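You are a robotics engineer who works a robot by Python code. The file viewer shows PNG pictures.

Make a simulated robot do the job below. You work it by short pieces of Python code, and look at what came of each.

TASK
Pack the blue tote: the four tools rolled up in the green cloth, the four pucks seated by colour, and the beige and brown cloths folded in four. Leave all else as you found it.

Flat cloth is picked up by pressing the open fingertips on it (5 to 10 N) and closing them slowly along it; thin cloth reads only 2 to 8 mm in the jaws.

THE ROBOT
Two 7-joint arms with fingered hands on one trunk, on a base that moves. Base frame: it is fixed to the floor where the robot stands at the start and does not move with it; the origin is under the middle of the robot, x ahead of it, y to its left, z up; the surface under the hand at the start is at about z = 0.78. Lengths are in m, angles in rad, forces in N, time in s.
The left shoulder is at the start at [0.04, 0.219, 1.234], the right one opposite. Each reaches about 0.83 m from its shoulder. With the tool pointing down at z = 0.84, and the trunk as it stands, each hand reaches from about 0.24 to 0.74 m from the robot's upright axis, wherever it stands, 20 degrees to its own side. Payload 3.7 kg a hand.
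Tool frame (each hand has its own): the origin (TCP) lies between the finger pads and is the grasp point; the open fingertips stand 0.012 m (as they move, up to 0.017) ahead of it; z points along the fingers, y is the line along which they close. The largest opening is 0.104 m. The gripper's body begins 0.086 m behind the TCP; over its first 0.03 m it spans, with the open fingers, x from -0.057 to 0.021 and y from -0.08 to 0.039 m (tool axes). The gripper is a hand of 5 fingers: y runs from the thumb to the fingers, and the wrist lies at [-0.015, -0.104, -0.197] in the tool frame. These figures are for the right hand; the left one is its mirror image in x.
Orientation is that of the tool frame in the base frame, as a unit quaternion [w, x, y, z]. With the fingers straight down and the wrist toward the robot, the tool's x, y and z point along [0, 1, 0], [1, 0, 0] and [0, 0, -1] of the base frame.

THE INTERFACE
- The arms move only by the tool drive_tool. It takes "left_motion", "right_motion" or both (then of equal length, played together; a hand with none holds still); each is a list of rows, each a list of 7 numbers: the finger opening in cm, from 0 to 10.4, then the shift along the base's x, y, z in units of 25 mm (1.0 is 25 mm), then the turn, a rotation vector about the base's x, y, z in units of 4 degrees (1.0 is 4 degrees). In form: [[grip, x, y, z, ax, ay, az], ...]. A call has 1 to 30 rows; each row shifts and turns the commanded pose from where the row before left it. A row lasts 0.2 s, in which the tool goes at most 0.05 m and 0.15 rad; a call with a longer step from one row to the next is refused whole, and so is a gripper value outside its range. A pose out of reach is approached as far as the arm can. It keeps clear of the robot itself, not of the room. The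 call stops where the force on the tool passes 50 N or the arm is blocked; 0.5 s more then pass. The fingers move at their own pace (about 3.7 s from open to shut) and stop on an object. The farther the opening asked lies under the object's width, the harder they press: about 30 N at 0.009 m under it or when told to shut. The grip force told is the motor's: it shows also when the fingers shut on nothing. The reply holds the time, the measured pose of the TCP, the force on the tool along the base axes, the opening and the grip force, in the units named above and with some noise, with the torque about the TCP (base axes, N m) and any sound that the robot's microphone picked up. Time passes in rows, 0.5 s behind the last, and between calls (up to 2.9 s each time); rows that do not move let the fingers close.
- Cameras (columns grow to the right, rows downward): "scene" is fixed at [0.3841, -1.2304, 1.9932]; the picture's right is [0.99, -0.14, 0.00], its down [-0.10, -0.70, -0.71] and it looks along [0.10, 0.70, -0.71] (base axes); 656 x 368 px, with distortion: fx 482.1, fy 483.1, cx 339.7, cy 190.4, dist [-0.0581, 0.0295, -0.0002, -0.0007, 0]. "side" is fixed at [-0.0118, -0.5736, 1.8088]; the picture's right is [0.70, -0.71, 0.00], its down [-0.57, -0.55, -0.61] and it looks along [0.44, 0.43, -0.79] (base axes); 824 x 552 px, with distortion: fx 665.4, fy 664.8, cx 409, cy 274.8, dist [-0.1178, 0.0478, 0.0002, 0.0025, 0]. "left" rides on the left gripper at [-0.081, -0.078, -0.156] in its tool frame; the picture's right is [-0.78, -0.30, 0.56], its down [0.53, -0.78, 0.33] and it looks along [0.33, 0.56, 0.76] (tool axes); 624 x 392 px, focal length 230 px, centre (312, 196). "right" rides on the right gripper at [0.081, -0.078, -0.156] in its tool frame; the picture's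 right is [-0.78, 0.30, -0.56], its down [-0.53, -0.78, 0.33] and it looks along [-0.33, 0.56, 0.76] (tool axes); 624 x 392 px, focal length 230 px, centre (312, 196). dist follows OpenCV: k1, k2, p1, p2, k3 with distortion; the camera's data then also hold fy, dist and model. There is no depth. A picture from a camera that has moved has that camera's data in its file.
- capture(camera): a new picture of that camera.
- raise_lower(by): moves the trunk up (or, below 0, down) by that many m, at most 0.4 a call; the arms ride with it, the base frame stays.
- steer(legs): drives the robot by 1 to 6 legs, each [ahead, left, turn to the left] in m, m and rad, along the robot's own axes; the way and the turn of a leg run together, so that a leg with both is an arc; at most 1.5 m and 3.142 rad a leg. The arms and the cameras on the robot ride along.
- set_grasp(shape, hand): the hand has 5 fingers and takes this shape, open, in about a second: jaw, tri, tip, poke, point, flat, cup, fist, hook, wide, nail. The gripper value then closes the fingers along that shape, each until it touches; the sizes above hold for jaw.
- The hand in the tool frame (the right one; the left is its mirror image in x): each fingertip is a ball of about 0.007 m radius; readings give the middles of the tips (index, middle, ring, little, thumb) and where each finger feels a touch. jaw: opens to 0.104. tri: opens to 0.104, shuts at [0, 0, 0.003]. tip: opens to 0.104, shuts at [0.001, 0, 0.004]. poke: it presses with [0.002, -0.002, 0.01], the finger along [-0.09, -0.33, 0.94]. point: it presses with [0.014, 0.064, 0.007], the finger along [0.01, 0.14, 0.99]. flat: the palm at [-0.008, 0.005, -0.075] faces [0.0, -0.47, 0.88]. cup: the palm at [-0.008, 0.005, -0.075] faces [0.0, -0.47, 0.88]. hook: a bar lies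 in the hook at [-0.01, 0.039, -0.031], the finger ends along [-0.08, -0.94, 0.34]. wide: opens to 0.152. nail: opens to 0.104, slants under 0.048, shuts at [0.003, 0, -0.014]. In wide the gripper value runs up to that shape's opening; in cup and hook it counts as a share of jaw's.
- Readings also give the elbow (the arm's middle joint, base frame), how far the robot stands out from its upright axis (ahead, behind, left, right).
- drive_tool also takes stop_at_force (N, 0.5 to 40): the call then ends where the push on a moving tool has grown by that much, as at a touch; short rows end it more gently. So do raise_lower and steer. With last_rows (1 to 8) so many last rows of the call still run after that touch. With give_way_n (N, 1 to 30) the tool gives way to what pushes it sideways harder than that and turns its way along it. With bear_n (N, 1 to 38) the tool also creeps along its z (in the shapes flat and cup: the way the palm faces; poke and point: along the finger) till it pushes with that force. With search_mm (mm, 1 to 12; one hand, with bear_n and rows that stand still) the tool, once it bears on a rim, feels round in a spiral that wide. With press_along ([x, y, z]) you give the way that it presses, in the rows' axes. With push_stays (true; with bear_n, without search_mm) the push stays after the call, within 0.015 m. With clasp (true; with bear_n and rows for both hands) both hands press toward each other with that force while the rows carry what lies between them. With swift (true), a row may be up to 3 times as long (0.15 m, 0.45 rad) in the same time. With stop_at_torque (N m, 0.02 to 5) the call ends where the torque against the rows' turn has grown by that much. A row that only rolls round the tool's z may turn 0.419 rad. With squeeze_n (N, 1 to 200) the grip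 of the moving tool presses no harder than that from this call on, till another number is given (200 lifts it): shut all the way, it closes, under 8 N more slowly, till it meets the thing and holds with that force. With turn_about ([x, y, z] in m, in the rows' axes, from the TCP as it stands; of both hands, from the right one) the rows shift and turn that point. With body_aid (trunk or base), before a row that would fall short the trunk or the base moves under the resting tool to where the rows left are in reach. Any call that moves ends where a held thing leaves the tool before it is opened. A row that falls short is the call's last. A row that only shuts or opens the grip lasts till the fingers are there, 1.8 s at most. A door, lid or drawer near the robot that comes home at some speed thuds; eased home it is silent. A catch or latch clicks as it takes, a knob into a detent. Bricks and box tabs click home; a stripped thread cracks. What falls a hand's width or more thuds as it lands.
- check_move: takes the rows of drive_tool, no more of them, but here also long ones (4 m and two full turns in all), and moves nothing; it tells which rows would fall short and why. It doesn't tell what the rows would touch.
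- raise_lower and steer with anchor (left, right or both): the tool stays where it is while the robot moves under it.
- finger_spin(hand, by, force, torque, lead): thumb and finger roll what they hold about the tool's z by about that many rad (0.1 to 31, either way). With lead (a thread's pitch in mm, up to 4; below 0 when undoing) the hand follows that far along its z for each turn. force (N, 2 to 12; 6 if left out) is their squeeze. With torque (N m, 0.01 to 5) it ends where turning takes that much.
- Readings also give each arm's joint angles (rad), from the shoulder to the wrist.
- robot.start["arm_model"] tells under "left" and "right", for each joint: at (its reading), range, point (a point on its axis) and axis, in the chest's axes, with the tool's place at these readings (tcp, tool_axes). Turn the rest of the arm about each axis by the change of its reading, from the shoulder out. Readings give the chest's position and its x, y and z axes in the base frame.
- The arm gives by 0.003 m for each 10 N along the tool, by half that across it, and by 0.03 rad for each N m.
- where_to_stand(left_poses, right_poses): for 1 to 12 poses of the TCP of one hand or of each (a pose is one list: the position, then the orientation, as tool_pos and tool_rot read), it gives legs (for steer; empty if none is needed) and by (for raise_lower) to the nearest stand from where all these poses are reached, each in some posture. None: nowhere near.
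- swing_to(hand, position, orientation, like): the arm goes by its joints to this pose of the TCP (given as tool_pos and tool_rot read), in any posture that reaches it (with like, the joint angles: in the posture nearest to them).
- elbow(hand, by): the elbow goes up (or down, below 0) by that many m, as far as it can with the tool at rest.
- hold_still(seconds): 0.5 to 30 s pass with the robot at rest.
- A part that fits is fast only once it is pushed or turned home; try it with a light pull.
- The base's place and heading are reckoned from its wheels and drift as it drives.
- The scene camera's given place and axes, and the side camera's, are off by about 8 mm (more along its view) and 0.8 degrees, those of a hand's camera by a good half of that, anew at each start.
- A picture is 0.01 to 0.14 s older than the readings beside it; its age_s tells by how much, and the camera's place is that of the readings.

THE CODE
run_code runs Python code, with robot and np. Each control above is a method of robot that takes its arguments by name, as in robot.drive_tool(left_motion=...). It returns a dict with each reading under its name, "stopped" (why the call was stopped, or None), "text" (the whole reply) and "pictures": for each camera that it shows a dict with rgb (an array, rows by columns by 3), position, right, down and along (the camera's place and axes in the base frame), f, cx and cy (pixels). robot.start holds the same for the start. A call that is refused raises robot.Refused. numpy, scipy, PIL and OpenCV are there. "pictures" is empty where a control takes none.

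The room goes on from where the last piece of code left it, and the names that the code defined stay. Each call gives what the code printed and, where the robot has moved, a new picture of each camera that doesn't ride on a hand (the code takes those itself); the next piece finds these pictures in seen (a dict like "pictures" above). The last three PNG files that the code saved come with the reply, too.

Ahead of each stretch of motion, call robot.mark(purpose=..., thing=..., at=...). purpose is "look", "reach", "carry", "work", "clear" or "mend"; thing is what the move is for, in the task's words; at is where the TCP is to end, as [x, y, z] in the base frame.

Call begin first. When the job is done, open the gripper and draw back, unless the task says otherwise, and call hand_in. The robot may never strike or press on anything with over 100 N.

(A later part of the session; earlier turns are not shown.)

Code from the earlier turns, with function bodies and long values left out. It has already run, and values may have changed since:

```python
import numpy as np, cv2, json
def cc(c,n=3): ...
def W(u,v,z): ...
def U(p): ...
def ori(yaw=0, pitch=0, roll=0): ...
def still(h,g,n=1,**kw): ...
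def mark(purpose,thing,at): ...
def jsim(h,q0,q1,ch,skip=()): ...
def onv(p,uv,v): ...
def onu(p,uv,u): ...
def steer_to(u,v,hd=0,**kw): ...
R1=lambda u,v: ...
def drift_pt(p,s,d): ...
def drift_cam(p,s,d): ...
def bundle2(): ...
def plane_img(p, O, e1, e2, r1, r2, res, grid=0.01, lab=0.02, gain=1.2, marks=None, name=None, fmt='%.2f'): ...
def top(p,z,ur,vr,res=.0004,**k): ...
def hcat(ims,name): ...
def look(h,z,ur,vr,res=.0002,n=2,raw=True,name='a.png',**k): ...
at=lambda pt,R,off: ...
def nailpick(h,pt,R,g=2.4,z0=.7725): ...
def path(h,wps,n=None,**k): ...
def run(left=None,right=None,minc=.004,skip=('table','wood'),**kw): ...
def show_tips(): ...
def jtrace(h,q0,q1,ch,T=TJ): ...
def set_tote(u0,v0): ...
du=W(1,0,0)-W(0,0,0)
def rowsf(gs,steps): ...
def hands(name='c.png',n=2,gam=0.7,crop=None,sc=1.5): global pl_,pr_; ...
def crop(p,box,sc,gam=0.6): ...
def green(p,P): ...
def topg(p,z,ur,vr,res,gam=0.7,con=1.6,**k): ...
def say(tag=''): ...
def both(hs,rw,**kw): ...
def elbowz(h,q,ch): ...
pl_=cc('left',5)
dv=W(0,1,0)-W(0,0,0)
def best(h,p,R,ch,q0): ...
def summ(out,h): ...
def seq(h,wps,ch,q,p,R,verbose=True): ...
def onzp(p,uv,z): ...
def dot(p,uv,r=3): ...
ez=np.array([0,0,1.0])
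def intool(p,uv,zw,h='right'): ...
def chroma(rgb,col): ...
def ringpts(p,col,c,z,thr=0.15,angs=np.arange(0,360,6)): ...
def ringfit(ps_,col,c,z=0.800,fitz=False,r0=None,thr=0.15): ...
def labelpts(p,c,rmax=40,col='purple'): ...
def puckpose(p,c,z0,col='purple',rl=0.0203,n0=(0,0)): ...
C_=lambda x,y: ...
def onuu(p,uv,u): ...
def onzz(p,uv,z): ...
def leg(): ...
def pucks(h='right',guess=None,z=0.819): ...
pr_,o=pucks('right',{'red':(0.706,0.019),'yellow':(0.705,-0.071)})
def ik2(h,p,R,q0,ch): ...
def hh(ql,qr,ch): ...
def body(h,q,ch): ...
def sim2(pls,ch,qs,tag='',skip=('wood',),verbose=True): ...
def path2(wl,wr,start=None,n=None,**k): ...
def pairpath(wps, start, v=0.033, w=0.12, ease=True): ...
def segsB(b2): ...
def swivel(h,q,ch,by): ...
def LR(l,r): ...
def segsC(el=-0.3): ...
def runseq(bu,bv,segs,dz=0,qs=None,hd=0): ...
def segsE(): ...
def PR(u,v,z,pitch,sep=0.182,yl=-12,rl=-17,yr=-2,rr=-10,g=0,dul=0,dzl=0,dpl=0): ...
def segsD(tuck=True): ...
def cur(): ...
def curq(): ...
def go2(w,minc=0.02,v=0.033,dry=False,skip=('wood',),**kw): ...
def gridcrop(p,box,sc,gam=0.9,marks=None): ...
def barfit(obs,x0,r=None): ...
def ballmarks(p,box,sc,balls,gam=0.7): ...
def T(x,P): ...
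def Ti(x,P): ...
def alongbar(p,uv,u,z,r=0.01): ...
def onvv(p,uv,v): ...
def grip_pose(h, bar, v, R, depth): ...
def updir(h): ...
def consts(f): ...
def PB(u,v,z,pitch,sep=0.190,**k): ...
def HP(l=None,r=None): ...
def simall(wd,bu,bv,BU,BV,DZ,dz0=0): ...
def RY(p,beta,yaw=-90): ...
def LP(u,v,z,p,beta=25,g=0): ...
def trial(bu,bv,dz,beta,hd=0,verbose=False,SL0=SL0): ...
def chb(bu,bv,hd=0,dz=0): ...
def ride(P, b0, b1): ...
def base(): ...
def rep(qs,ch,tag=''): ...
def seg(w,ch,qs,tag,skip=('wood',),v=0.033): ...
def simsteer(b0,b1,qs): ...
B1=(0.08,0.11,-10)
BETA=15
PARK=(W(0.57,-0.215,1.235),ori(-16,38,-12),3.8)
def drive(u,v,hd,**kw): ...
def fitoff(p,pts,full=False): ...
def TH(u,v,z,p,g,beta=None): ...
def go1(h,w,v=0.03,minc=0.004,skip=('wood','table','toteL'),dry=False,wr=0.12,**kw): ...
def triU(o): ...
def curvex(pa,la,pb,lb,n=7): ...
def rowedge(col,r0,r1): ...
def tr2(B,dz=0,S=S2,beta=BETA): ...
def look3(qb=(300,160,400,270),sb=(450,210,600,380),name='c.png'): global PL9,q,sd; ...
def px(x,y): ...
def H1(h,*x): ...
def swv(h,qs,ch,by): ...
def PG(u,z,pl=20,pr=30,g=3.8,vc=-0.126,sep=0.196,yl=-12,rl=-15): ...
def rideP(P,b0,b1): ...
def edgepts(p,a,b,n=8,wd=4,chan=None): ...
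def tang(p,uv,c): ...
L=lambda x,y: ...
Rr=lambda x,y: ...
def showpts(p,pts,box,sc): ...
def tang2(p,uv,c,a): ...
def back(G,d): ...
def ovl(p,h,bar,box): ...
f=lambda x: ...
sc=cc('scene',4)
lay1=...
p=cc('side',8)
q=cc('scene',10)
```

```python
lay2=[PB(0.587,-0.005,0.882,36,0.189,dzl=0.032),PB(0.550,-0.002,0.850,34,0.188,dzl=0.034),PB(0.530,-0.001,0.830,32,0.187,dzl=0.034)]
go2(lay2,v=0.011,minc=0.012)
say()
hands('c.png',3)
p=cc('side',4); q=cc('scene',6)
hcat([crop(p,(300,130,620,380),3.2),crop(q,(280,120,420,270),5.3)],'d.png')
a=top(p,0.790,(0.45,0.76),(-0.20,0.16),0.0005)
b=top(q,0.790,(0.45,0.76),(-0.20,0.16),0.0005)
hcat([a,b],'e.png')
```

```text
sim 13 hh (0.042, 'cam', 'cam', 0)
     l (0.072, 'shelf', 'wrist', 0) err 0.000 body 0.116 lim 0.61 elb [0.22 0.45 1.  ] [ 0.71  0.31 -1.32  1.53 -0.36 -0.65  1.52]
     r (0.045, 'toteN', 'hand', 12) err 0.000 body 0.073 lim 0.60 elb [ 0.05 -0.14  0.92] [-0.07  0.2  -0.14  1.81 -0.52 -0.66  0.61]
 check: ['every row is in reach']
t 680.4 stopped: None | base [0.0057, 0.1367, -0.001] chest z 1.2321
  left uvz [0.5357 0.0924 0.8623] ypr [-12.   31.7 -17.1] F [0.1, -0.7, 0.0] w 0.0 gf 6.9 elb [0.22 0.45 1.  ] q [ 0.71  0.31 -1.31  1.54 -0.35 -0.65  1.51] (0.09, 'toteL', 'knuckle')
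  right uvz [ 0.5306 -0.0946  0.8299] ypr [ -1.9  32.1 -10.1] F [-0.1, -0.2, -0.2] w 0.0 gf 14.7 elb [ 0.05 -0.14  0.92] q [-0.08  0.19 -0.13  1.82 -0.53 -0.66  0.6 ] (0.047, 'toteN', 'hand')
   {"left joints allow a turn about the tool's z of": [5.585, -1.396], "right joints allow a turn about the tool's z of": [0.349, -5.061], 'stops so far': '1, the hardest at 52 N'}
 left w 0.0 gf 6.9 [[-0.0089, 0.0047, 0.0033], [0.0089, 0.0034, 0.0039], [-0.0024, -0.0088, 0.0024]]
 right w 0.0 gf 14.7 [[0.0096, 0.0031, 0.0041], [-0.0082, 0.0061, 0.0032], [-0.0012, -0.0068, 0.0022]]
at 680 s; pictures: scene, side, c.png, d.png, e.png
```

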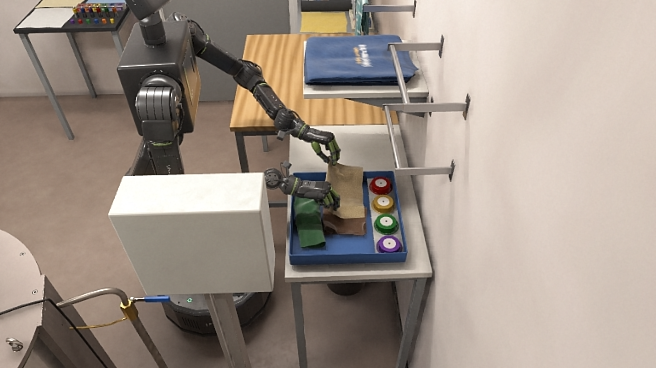

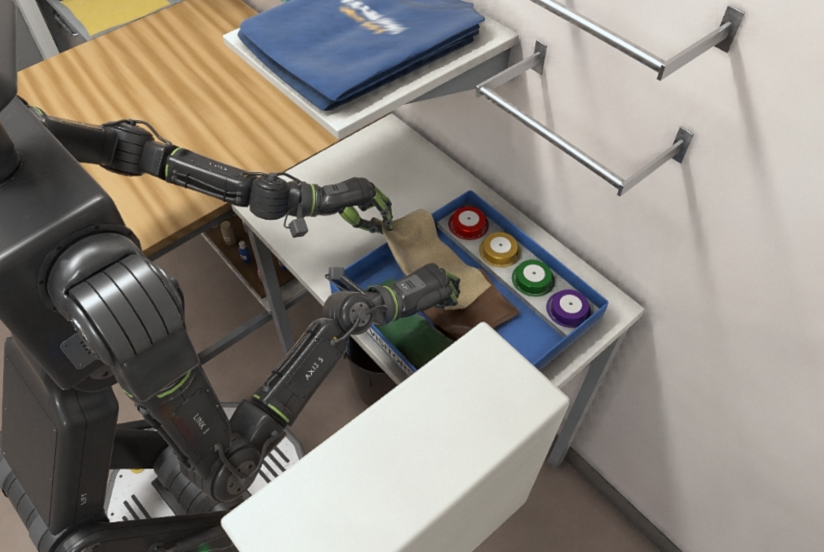

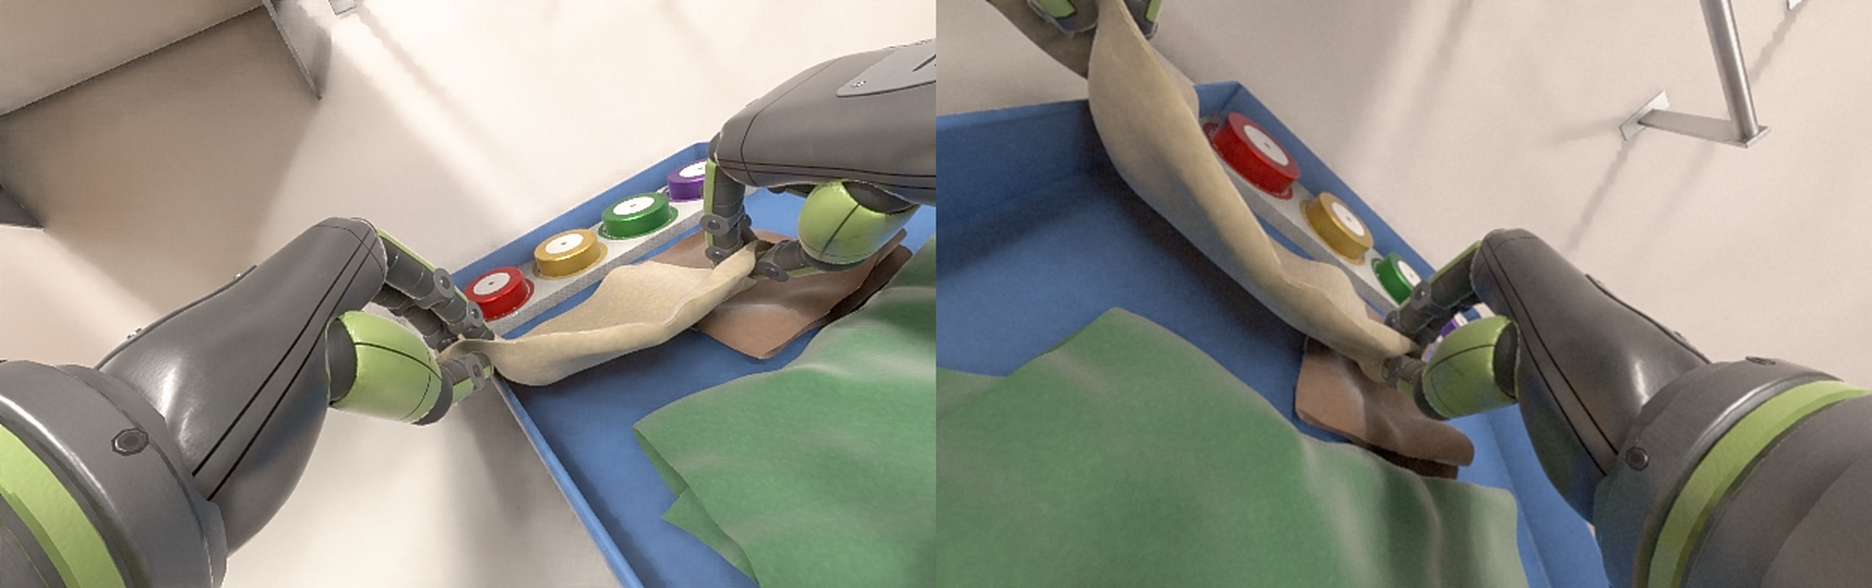

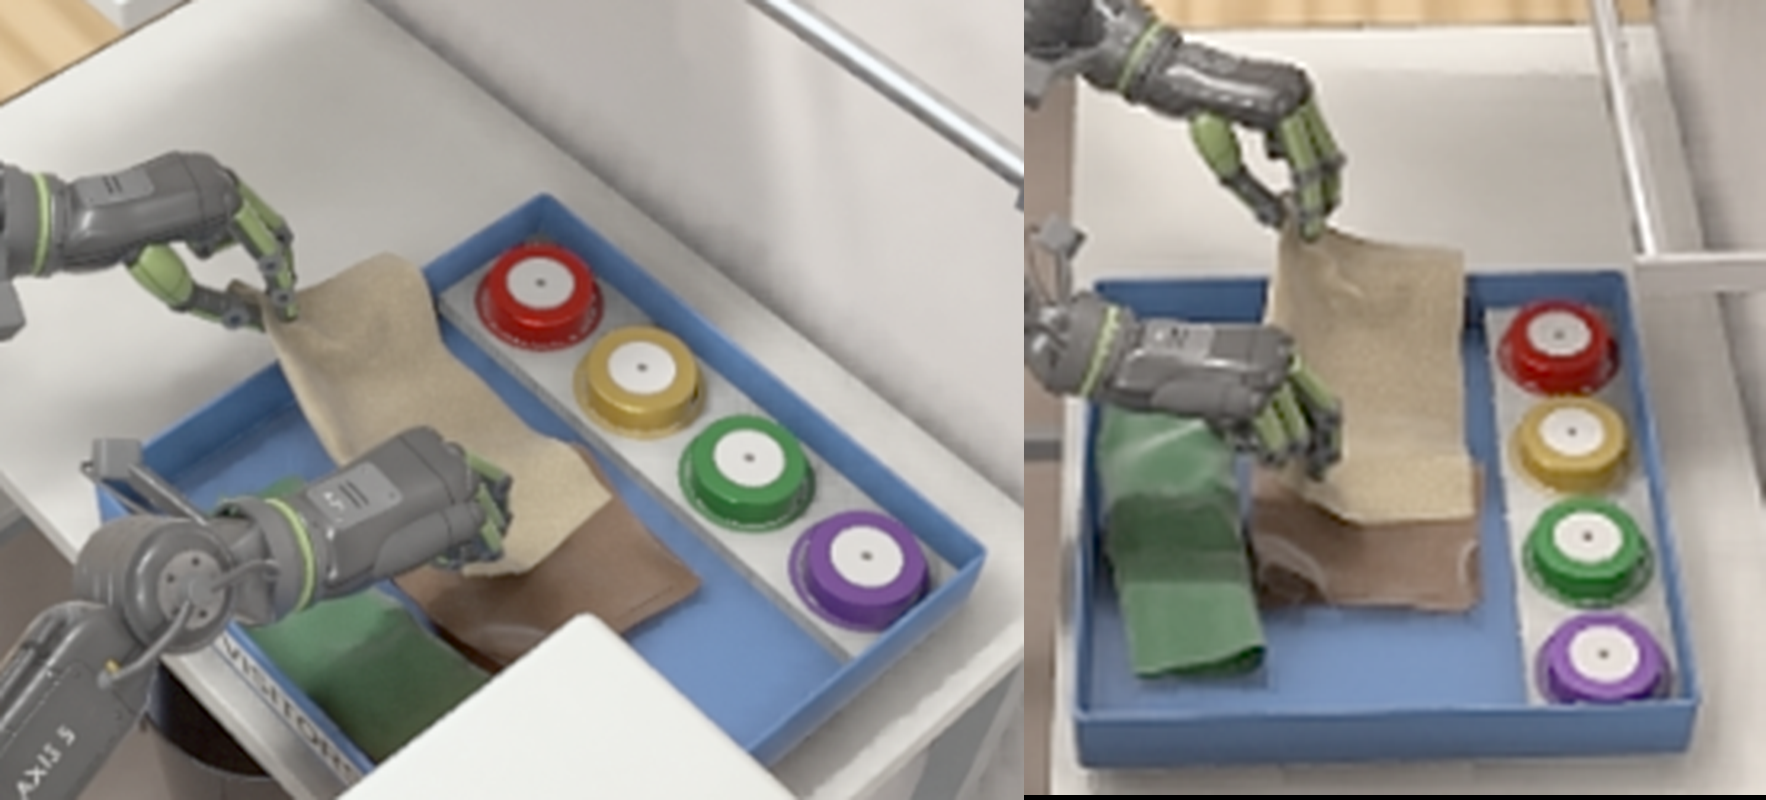

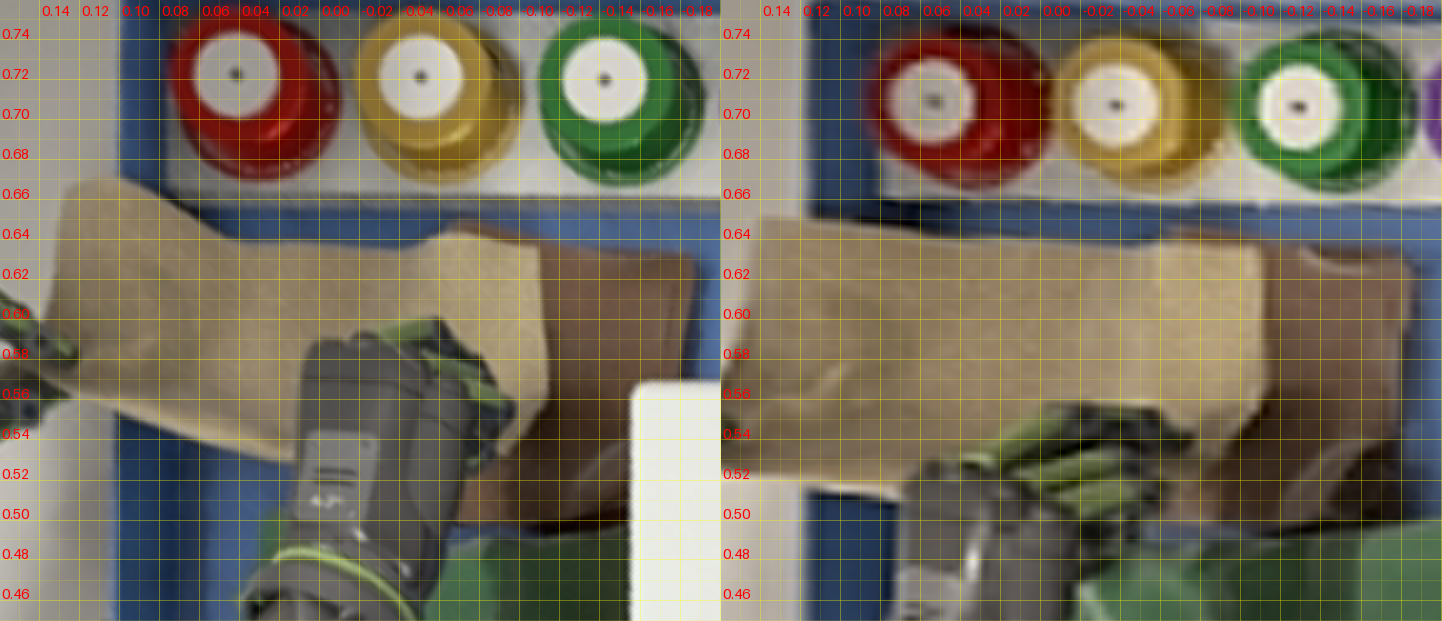

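```python
mark('clear','beige cloth',W(0.513,-0.09,0.855))
Z=np.zeros(3)
stR=[0.003*dv-0.002*ez,0.003*dv-0.001*ez,Z,Z,Z,Z,-0.003*du+0.003*ez,-0.005*du+0.006*ez,-0.005*du+0.008*ez,-0.004*du+0.008*ez]
gR=[0,1.9,1.9,1.9,1.9,1.9,2.2,2.2,2.4,2.4]
stL=[-0.004*ez,-0.003*ez,Z,Z,Z,Z,-0.004*du+0.001*ez+0.001*dv,-0.006*du+0.004*ez+0.002*dv,-0.006*du+0.008*ez+0.003*dv,-0.004*du+0.010*ez+0.003*dv]
gL=[0,0,2.0,2.0,2.0,2.0,2.2,2.2,2.4,2.4]
both(['left','right'],{'left':rowsf(gL,stL),'right':rowsf(gR,stR)})
hands('c.png',3)
PL1,PR1=pl_,pr_
p=cc('side',3); q=cc('scene',3)
hcat([crop(p,(300,130,620,380),3.2),crop(q,(280,120,420,270),5.3)],'d.png')
```

```text
t 683.8 stopped: None | base [0.0057, 0.1367, -0.001] chest z 1.2316
  left uvz [0.5153 0.1018 0.8781] ypr [-12.1  31.8 -17.2] F [0.1, -0.5, -0.1] w 0.0232 gf 0.1 elb [0.21 0.47 1.01] q [ 0.71  0.38 -1.32  1.68 -0.32 -0.72  1.5 ] (0.107, 'toteL', 'knuckle')
  right uvz [ 0.5132 -0.0882  0.8523] ypr [ -1.9  32.  -10.1] F [0.1, -0.5, 0.1] w 0.0232 gf 0.1 elb [ 0.04 -0.15  0.92] q [-0.11  0.23 -0.17  1.94 -0.52 -0.75  0.61] (0.063, 'toteN', 'hand')
   {"left joints allow a turn about the tool's z of": [5.585, -1.396], "right joints allow a turn about the tool's z of": [0.349, -5.061], 'stops so far': '1, the hardest at 52 N'}
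at 684 s; pictures: scene, side, c.png, d.png
```

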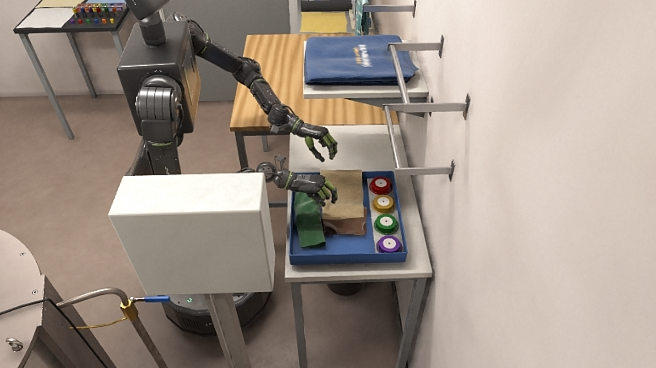

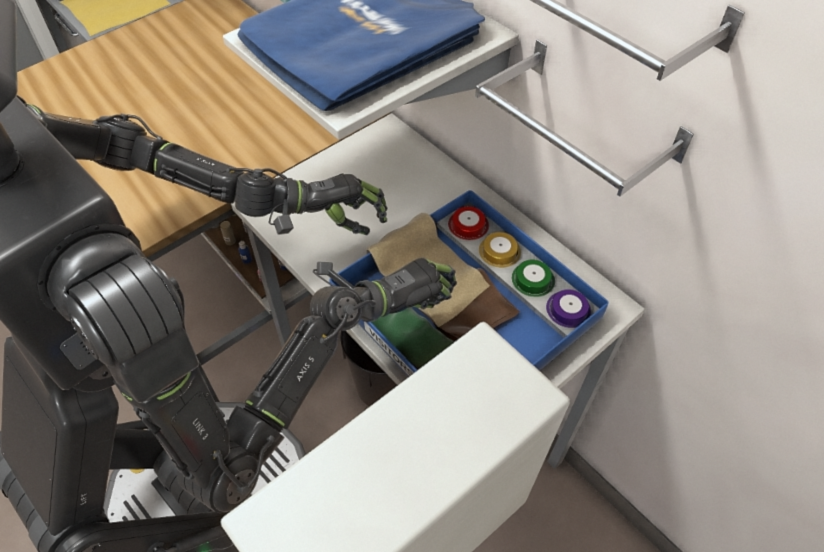

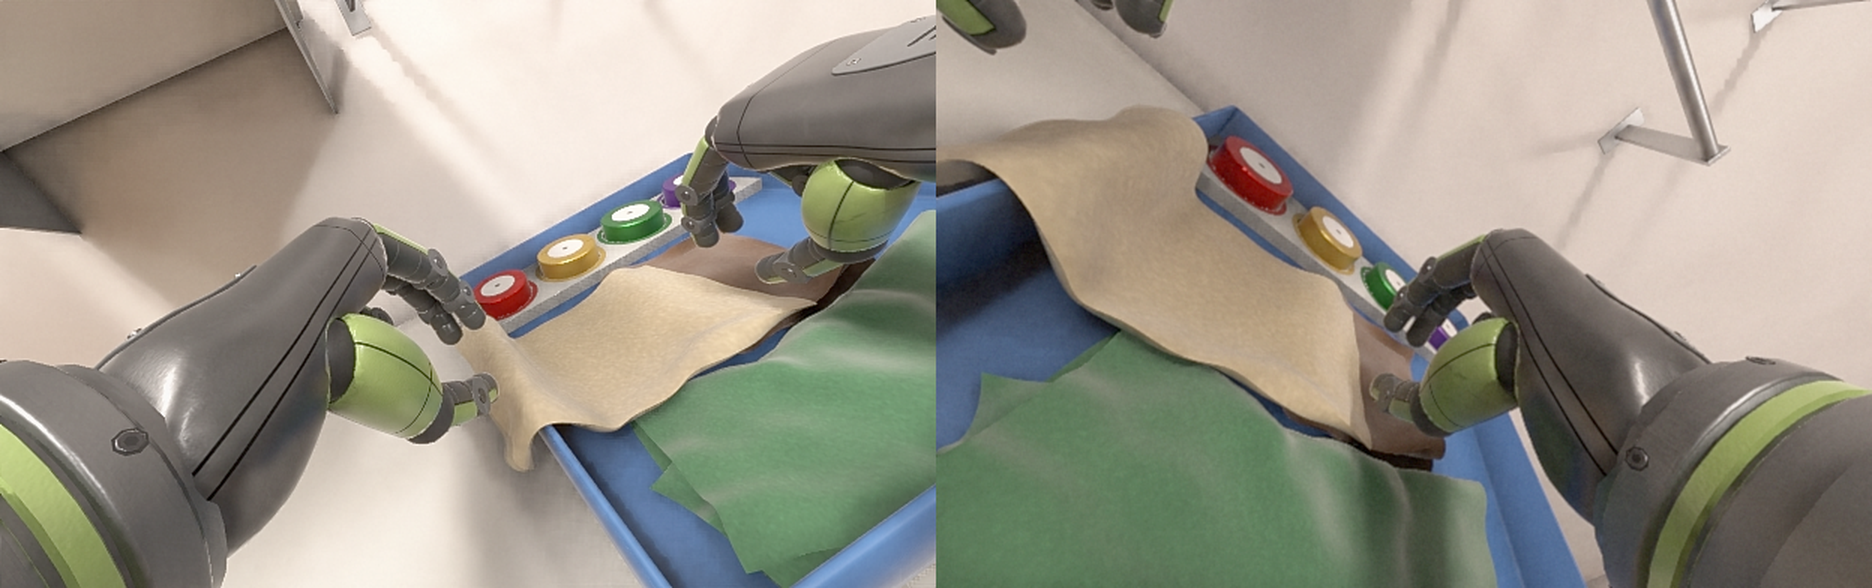

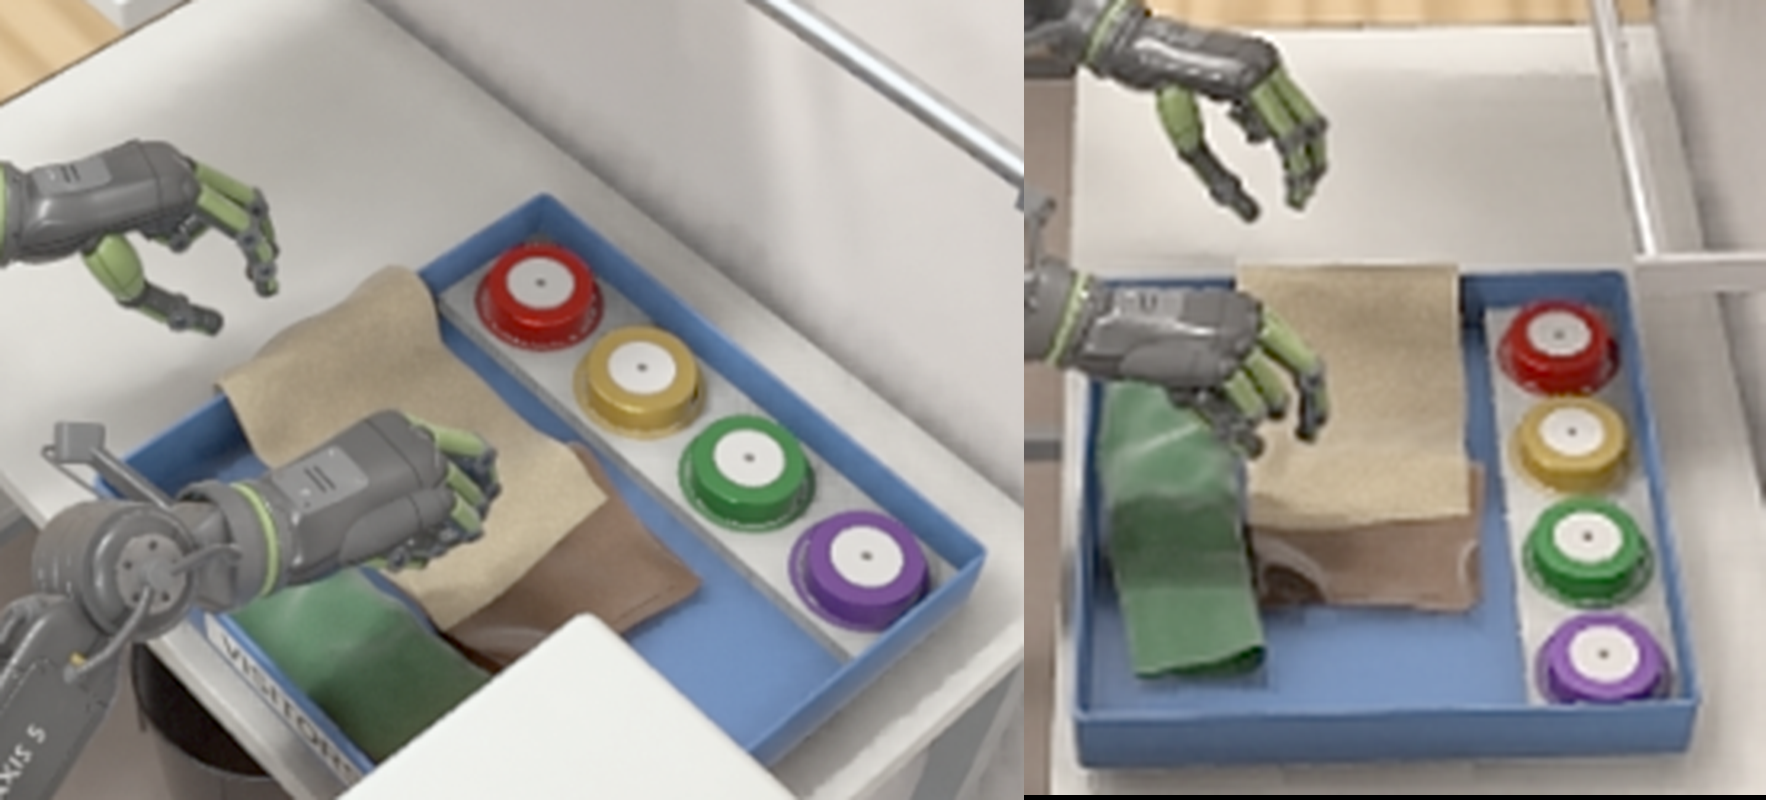

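```python
p=cc('side',10); q=cc('scene',16); hands('c.png',4)
hcat([gridcrop(p,(410,280,530,350),8,gam=0.6),gridcrop(q,(312,205,372,245),15,gam=0.6)],'d.png')
hcat([gridcrop(pr_,(240,230,380,340),7,gam=0.5),gridcrop(pl_,(490,140,624,240),7,gam=0.5)],'e.png')
```

```text
at 684 s; pictures: c.png, d.png, e.png
```

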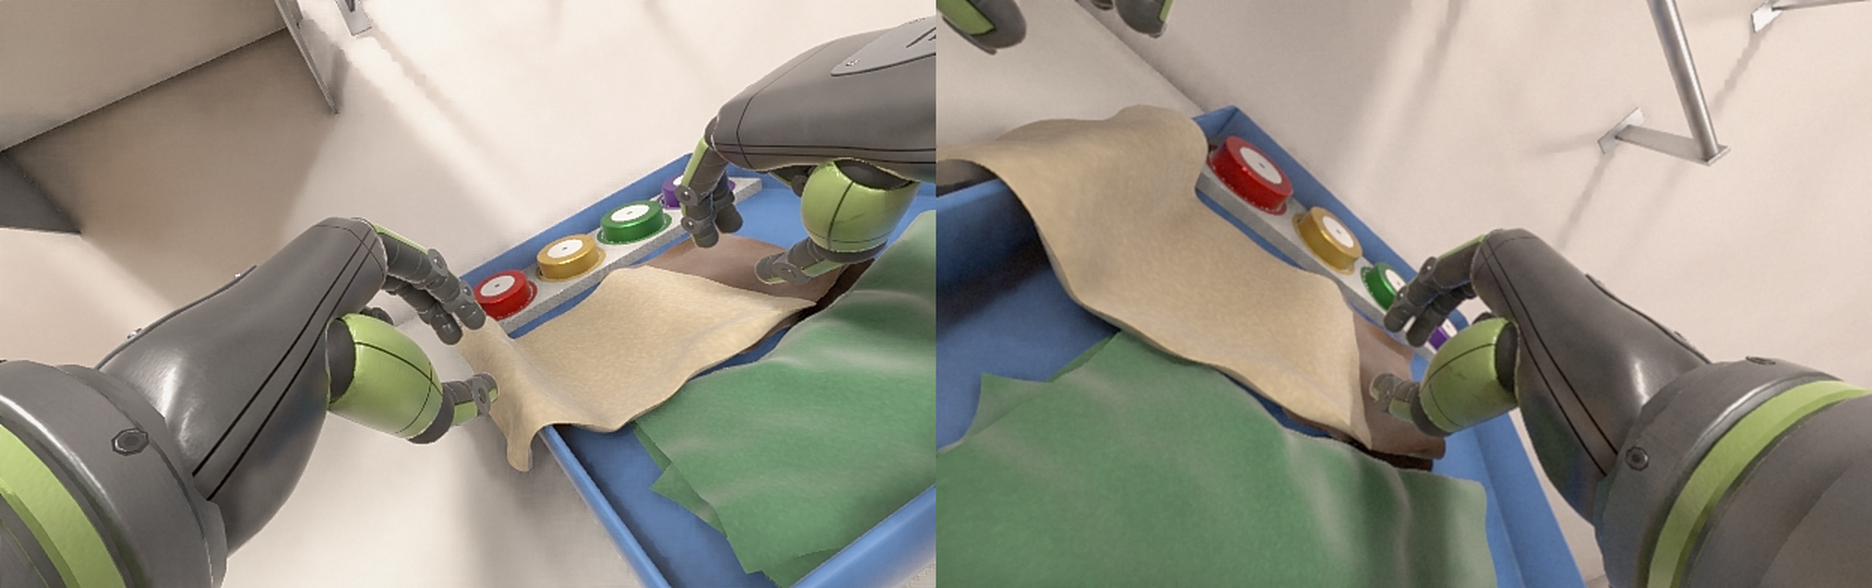

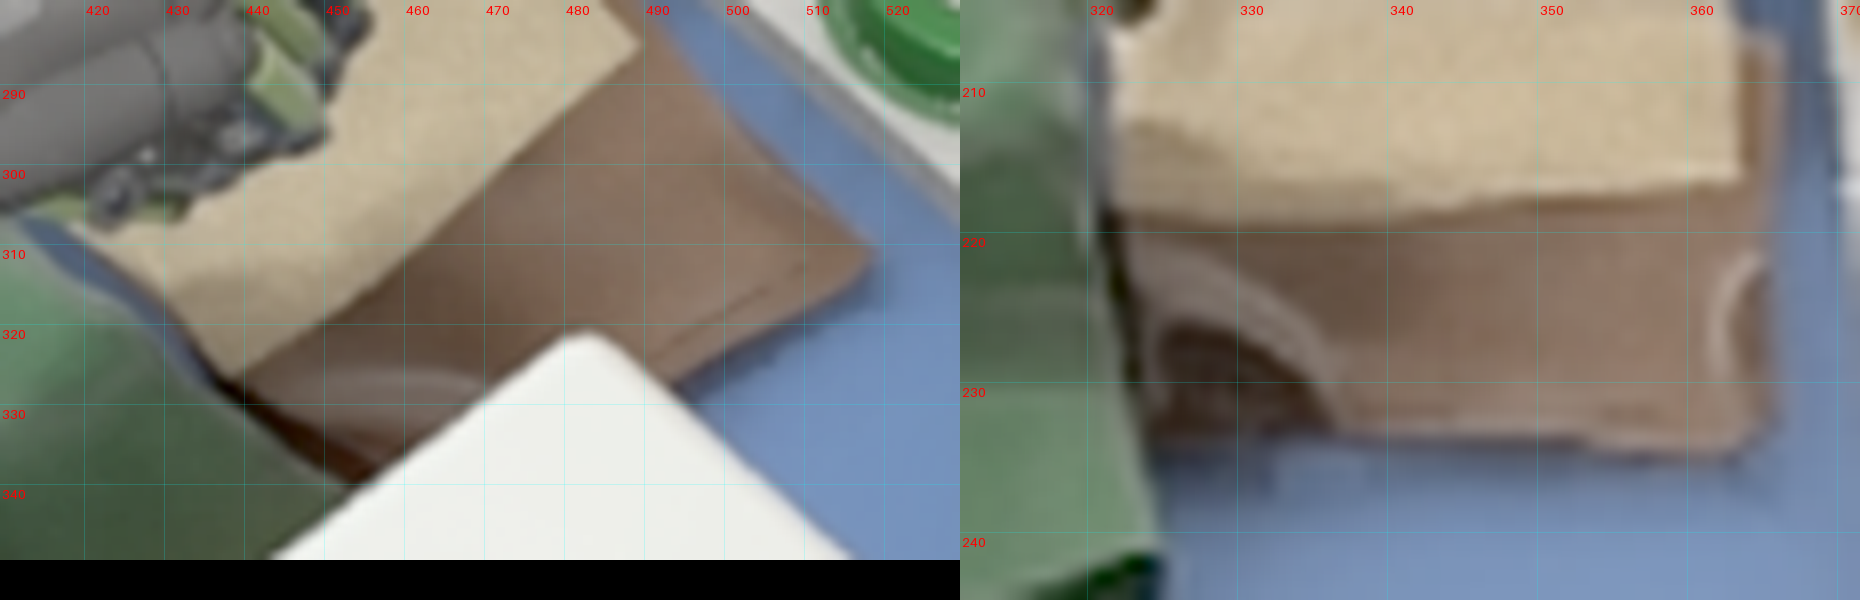

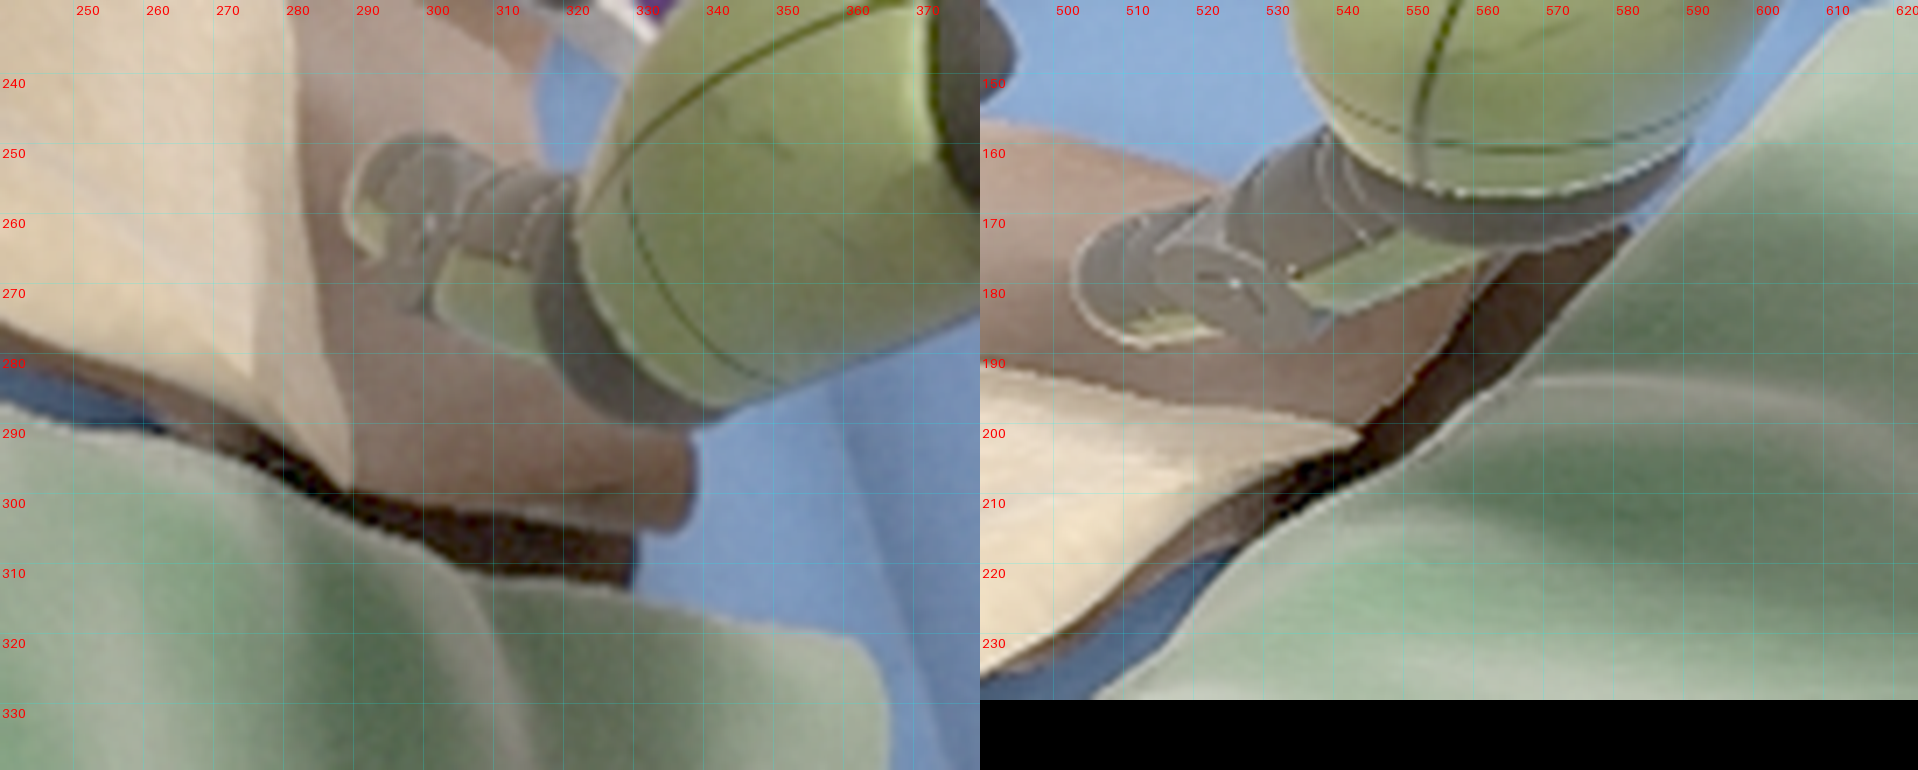

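```python
B0=base()
PRE=LP(0.560,0.160,0.885,48,BETA,4.0)
PARK2=(W(0.545,-0.215,1.13),ori(-16,38,-12),3.8)
for PK in (PARK,PARK2):
    lp=ride(PRE,B0,B1); rp=ride(PK,B0,B1)
    wd=[HP((0.485,0.18,0.905,-45,42,-4,3.2),(0.495,-0.095,0.98,-5,35,-12,3.0)),{'left':lp,'right':rp}]
    qs=seg(wd,chb(*B0),curq(),'wd')
    ch=simsteer(B0,B1,qs)
    seg([{'left':x} for x in [LP(0.565,0.10,0.85,52,BETA),LP(0.565,0.15,0.86,52,BETA),LP(0.565,0.09,0.885,45,BETA),LP(0.565,0.0,0.87,31,BETA),LP(0.565,-0.045,0.81,22,BETA),LP(0.565,-0.07,0.84,25,BETA)]],ch,qs,'fold',skip=('wood','toteL','table'))
```

```text
wd 16 hh (0.046, 'cam', 'cam', 0)
     l (0.112, 'toteL', 'knuckle', 0) err 0.000 body 0.119 lim 0.74 elb [0.12 0.57 1.02] [ 0.47  0.75 -0.86  1.43 -0.53  0.78  1.1 ]
     r (0.054, 'shelf', 'cam', 9) err 0.000 body 0.058 lim 0.12 elb [ 0.3  -0.12  1.04] [ 0.84  0.21 -0.14  2.25 -0.22 -1.83  0.09]
  steer {'left': (0.099, 'table', 'wrist'), 'right': (0.056, 'switch', 'upper')}
   at l [0.56  0.16  0.885] elb [0.28 0.52 1.02] [ 0.47  0.75 -0.86  1.43 -0.53  0.78  1.1 ] (0.099, 'table', 'wrist')
   at r [ 0.57  -0.215  1.235] elb [ 0.34 -0.2   1.04] [ 0.84  0.21 -0.14  2.25 -0.22 -1.83  0.09] (0.056, 'switch', 'upper')
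fold 15 hh (0.201, 'knuckle', 'upper', 14)
     l (-0.009, 'shelf', 'upper', 14) err 0.000 body 0.162 lim 0.64 elb [0.43 0.35 1.09] [ 1.12  0.24 -1.77  1.26 -0.94  0.1   1.86]
     r (0.056, 'switch', 'upper', 0) err 0.000 body 0.141 lim 0.18 elb [ 0.34 -0.2   1.04] [ 0.84  0.21 -0.14  2.25 -0.22 -1.83  0.09]
wd 11 hh (0.047, 'cam', 'cam', 0)
     l (0.113, 'toteL', 'knuckle', 0) err 0.000 body 0.120 lim 0.75 elb [0.12 0.57 1.02] [ 0.46  0.75 -0.85  1.44 -0.55  0.79  1.11]
     r (0.054, 'shelf', 'cam', 9) err 0.000 body 0.059 lim 0.11 elb [ 0.2  -0.14  0.96] [ 0.42  0.24 -0.14  2.39 -0.28 -1.58  0.21]
  steer {'left': (0.099, 'table', 'wrist'), 'right': (0.034, 'switch', 'upper')}
   at l [0.56  0.16  0.885] elb [0.28 0.52 1.02] [ 0.46  0.75 -0.85  1.44 -0.55  0.79  1.11] (0.099, 'table', 'wrist')
   at r [ 0.545 -0.215  1.13 ] elb [ 0.23 -0.2   0.96] [ 0.42  0.24 -0.14  2.39 -0.28 -1.58  0.21] (0.034, 'switch', 'upper')
fold 15 hh (0.205, 'wrist', 'cam', 14)
     l (-0.008, 'shelf', 'upper', 14) err 0.000 body 0.161 lim 0.64 elb [0.42 0.35 1.09] [ 1.11  0.24 -1.76  1.26 -0.98  0.11  1.89]
     r (0.034, 'switch', 'upper', 0) err 0.000 body 0.091 lim 0.12 elb [ 0.23 -0.2   0.96] [ 0.42  0.24 -0.14  2.39 -0.28 -1.58  0.21]
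at 684 s; pictures: none, as the robot has not moved
```

```python
FOLD=[TH(0.562,0.140,0.818,51,5.2),TH(0.562,0.120,0.795,52,5.2),TH(0.562,0.093,0.792,52,5.2),TH(0.562,0.093,0.83,52,1.3),LP(0.565,0.10,0.845,52,BETA),LP(0.565,0.155,0.856,50,BETA),LP(0.565,0.11,0.878,45,BETA),LP(0.565,0.055,0.882,38,BETA),LP(0.565,0.01,0.864,31,BETA),LP(0.565,-0.04,0.81,22,BETA),LP(0.565,-0.065,0.84,25,BETA)]
def tst(B,RP,by=0,verbose=True):
    lp=ride(PRE,B0,B); rp=ride(RP,B0,B)
    wd=[HP((0.485,0.18,0.905,-45,42,-4,3.2),(0.485,-0.12,0.92,-3,38,-10,3.0)),{'left':lp,'right':rp}]
    qs=seg(wd,chb(*B0),curq(),'wd')
    ch=simsteer(B0,B,qs)
    if by: qs=swv('left',qs,ch,by)
    return seg([{'left':x} for x in FOLD],ch,qs,'fold',skip=('wood','toteL','table'),v=0.015)
RP=(W(0.47,-0.19,0.985),ori(-8,45,-10),3.8)
tst(B0,RP)
tst((0.03,0.137,-5),RP)
tst((0.06,0.15,-8),RP)
```

```text
wd 12 hh (0.051, 'cam', 'cam', 0)
     l (0.099, 'table', 'wrist', 11) err 0.000 body 0.120 lim 0.66 elb [0.26 0.44 1.04] [ 0.86  0.26 -1.03  0.71 -0.58  1.06  1.07]
     r (0.063, 'wbox', 'upper', 11) err 0.000 body 0.071 lim 0.22 elb [-0.01 -0.21  0.95] [-0.3   0.4   0.11  2.3  -0.4  -0.77  0.65]
  steer {'left': (0.099, 'table', 'wrist'), 'right': (0.063, 'wbox', 'upper')}
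   at l [0.56  0.16  0.885] elb [0.26 0.44 1.04] [ 0.86  0.26 -1.03  0.71 -0.58  1.06  1.07] (0.099, 'table', 'wrist')
   at r [ 0.47  -0.19   0.985] elb [-0.01 -0.21  0.95] [-0.3   0.4   0.11  2.3  -0.4  -0.77  0.65] (0.063, 'wbox', 'upper')
fold 40 hh (0.134, 'cam', 'cam', 39)
     l (0.05, 'shelf', 'elbow', 26) err 0.064 body 0.092 lim 0.03 elb [0.29 0.29 1.09] [ 1.07 -0.24 -1.57  0.49 -0.63  0.55  1.33]
     r (0.063, 'wbox', 'upper', 0) err 0.000 body 0.121 lim 0.22 elb [-0.01 -0.21  0.95] [-0.3   0.4   0.11  2.3  -0.4  -0.77  0.65]
wd 11 hh (0.051, 'cam', 'cam', 0)
     l (0.099, 'table', 'wrist', 10) err 0.000 body 0.120 lim 0.72 elb [0.2  0.51 1.02] [ 0.7   0.5  -0.98  1.11 -0.59  0.89  1.13]
     r (0.068, 'toteN', 'hand', 0) err 0.000 body 0.072 lim 0.17 elb [-0.01 -0.21  0.95] [-0.32  0.4   0.03  2.34 -0.41 -0.75  0.63]
  steer {'left': (0.099, 'table', 'wrist'), 'right': (0.068, 'wbox', 'upper')}
   at l [0.56  0.16  0.885] elb [0.27 0.49 1.02] [ 0.7   0.5  -0.98  1.11 -0.59  0.89  1.13] (0.099, 'table', 'wrist')
   at r [ 0.47  -0.19   0.985] elb [-0.01 -0.2   0.95] [-0.32  0.4   0.03  2.34 -0.41 -0.75  0.63] (0.069, 'wbox', 'upper')
fold 40 hh (0.141, 'cam', 'cam', 39)
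     l (0.054, 'shelf', 'elbow', 38) err 0.000 body 0.098 lim 0.34 elb [0.34 0.32 1.07] [ 1.01 -0.06 -1.48  0.77 -0.92  0.44  1.57]
     r (0.069, 'wbox', 'upper', 0) err 0.000 body 0.104 lim 0.17 elb [-0.01 -0.2   0.95] [-0.32  0.4   0.03  2.34 -0.41 -0.75  0.63]
wd 11 hh (0.051, 'cam', 'cam', 0)
     l (0.1, 'table', 'wrist', 10) err 0.000 body 0.120 lim 0.73 elb [0.16 0.54 1.02] [ 0.58  0.61 -0.94  1.33 -0.59  0.76  1.14]
     r (0.062, 'wbox', 'upper', 10) err 0.000 body 0.072 lim 0.13 elb [-0.03 -0.22  0.96] [-0.38  0.42  0.05  2.38 -0.39 -0.71  0.64]
  steer {'left': (0.099, 'table', 'wrist'), 'right': (0.062, 'wbox', 'upper')}
   at l [0.56  0.16  0.885] elb [0.28 0.52 1.02] [ 0.58  0.61 -0.94  1.33 -0.59  0.76  1.14] (0.099, 'table', 'wrist')
   at r [ 0.47  -0.19   0.985] elb [-0.01 -0.2   0.96] [-0.38  0.42  0.05  2.38 -0.39 -0.71  0.64] (0.077, 'wbox', 'upper')
fold 40 hh (0.141, 'cam', 'cam', 39)
     l (0.023, 'shelf', 'upper', 38) err 0.000 body 0.106 lim 0.46 elb [0.39 0.35 1.08] [ 1.06  0.06 -1.65  1.01 -0.93  0.24  1.76]
     r (0.077, 'wbox', 'upper', 0) err 0.000 body 0.100 lim 0.13 elb [-0.01 -0.2   0.96] [-0.38  0.42  0.05  2.38 -0.39 -0.71  0.64]
at 684 s; pictures: none, as the robot has not moved
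```

```python
B2=(0.04,0.137,-5.5)
for RP in [(W(0.46,-0.185,0.985),ori(-8,33,-10),3.8),(W(0.47,-0.20,0.96),ori(-8,35,-10),3.8),(W(0.47,-0.20,0.93),ori(-8,35,-10),3.8)]:
    tst(B2,RP); print()
```

```text
wd 11 hh (0.051, 'cam', 'cam', 0)
     l (0.1, 'table', 'wrist', 10) err 0.000 body 0.120 lim 0.72 elb [0.19 0.52 1.02] [ 0.67  0.53 -0.97  1.18 -0.59  0.85  1.14]
     r (0.039, 'wbox', 'upper', 10) err 0.000 body 0.072 lim 0.07 elb [ 0.02 -0.23  0.96] [-0.24  0.49  0.01  2.44 -0.17 -1.1   0.51]
  steer {'left': (0.099, 'table', 'wrist'), 'right': (0.039, 'wbox', 'upper')}
   at l [0.56  0.16  0.885] elb [0.27 0.5  1.02] [ 0.67  0.53 -0.97  1.18 -0.59  0.85  1.14] (0.099, 'table', 'wrist')
   at r [ 0.46  -0.185  0.985] elb [ 0.03 -0.23  0.96] [-0.24  0.49  0.01  2.44 -0.17 -1.1   0.51] (0.039, 'wbox', 'upper')
fold 40 hh (0.156, 'cam', 'cam', 39)
     l (0.046, 'shelf', 'elbow', 39) err 0.000 body 0.100 lim 0.39 elb [0.35 0.33 1.07] [ 1.02 -0.01 -1.53  0.86 -0.93  0.38  1.63]
     r (0.039, 'wbox', 'upper', 0) err 0.000 body 0.103 lim 0.07 elb [ 0.03 -0.23  0.96] [-0.24  0.49  0.01  2.44 -0.17 -1.1   0.51]

wd 11 hh (0.051, 'cam', 'cam', 0)
     l (0.1, 'table', 'wrist', 10) err 0.000 body 0.120 lim 0.72 elb [0.19 0.52 1.02] [ 0.67  0.53 -0.97  1.18 -0.59  0.85  1.14]
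     r (0.039, 'wbox', 'upper', 10) err 0.000 body 0.072 lim 0.17 elb [ 0.   -0.23  0.96] [-0.29  0.49  0.03  2.34 -0.22 -0.93  0.57]
  steer {'left': (0.099, 'table', 'wrist'), 'right': (0.039, 'wbox', 'upper')}
   at l [0.56  0.16  0.885] elb [0.27 0.5  1.02] [ 0.67  0.53 -0.97  1.18 -0.59  0.85  1.14] (0.099, 'table', 'wrist')
   at r [ 0.47 -0.2   0.96] elb [ 0.01 -0.23  0.96] [-0.29  0.49  0.03  2.34 -0.22 -0.93  0.57] (0.04, 'wbox', 'upper')
fold 40 hh (0.144, 'cam', 'cam', 39)
     l (0.046, 'shelf', 'elbow', 39) err 0.000 body 0.100 lim 0.39 elb [0.35 0.33 1.07] [ 1.02 -0.01 -1.53  0.86 -0.93  0.38  1.63]
     r (0.04, 'wbox', 'upper', 0) err 0.000 body 0.119 lim 0.17 elb [ 0.01 -0.23  0.96] [-0.29  0.49  0.03  2.34 -0.22 -0.93  0.57]

wd 11 hh (0.05, 'cam', 'cam', 0)
     l (0.1, 'table', 'wrist', 10) err 0.000 body 0.120 lim 0.72 elb [0.19 0.52 1.02] [ 0.67  0.53 -0.97  1.18 -0.59  0.85  1.14]
     r (0.051, 'wbox', 'upper', 10) err 0.000 body 0.072 lim 0.24 elb [-0.01 -0.22  0.96] [-0.33  0.45  0.02  2.27 -0.3  -0.82  0.6 ]
  steer {'left': (0.099, 'table', 'wrist'), 'right': (0.051, 'wbox', 'upper')}
   at l [0.56  0.16  0.885] elb [0.27 0.5  1.02] [ 0.67  0.53 -0.97  1.18 -0.59  0.85  1.14] (0.099, 'table', 'wrist')
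   at r [ 0.47 -0.2   0.93] elb [-0.   -0.22  0.96] [-0.33  0.45  0.02  2.27 -0.3  -0.82  0.6 ] (0.052, 'wbox', 'upper')
fold 40 hh (0.13, 'cam', 'cam', 39)
     l (0.046, 'shelf', 'elbow', 39) err 0.000 body 0.100 lim 0.39 elb [0.35 0.33 1.07] [ 1.02 -0.01 -1.53  0.86 -0.93  0.38  1.63]
     r (0.052, 'wbox', 'upper', 0) err 0.000 body 0.116 lim 0.24 elb [-0.   -0.22  0.96] [-0.33  0.45  0.02  2.27 -0.3  -0.82  0.6 ]
at 684 s; pictures: none, as the robot has not moved
```

```python
RP=(W(0.478,-0.165,0.955),ori(-8,38,-10),3.0)
lp=ride(PRE,B0,B2); rp=ride(RP,B0,B2)
print(U(lp[0]).round(3),U(rp[0]).round(3))
wd=[HP((0.49,0.17,0.90,-45,41,-4,3.2),(0.485,-0.10,0.905,-2,35,-10,3.0)),{'left':lp,'right':rp}]
mark('reach','beige cloth',PRE[0])
go2(wd,v=0.025)
PL2=cc('left',4)
simsteer(base(),B2,curq())
hands('c.png',2)
```

```text
[0.511 0.209 0.885] [ 0.46  -0.122  0.955]
sim 11 hh (0.05, 'cam', 'cam', 0)
     l (0.1, 'table', 'wrist', 10) err 0.000 body 0.121 lim 0.75 elb [0.19 0.52 1.02] [ 0.69  0.55 -1.    1.18 -0.55  0.84  1.12]
     r (0.064, 'toteN', 'hand', 0) err 0.000 body 0.072 lim 0.18 elb [ 0.   -0.19  0.94] [-0.26  0.36 -0.07  2.33 -0.39 -0.89  0.56]
 check: ['every row is in reach']
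t 687.2 stopped: None | base [0.0057, 0.1367, -0.001] chest z 1.2323
  left uvz [0.5113 0.2091 0.886 ] ypr [-84.6  48.4  14.9] F [0.5, -0.2, 0.6] w 0.038 gf 0.0 elb [0.19 0.52 1.02] q [ 0.69  0.55 -1.01  1.18 -0.54  0.85  1.11] (0.144, 'shelf', 'wrist')
  right uvz [ 0.4599 -0.1222  0.9552] ypr [ -2.3  38.1 -10.1] F [-0.1, 0.1, -0.5] w 0.0292 gf 0.0 elb [ 0.   -0.2   0.94] q [-0.27  0.36 -0.07  2.34 -0.4  -0.89  0.56] (0.078, 'wbox', 'upper')
   {"left joints allow a turn about the tool's z of": [4.014, -4.189], "right joints allow a turn about the tool's z of": [0.524, -5.236], 'stops so far': '1, the hardest at 52 N'}
  steer {'left': (0.102, 'table', 'wrist'), 'right': (0.077, 'wbox', 'upper')}
   at l [0.56  0.161 0.889] elb [0.27 0.5  1.03] [ 0.69  0.55 -1.01  1.18 -0.54  0.85  1.11] (0.102, 'table', 'wrist')
   at r [ 0.476 -0.164  0.959] elb [ 0.01 -0.19  0.94] [-0.27  0.36 -0.07  2.34 -0.4  -0.89  0.56] (0.078, 'wbox', 'upper')
at 687 s; pictures: scene, side, c.png
```

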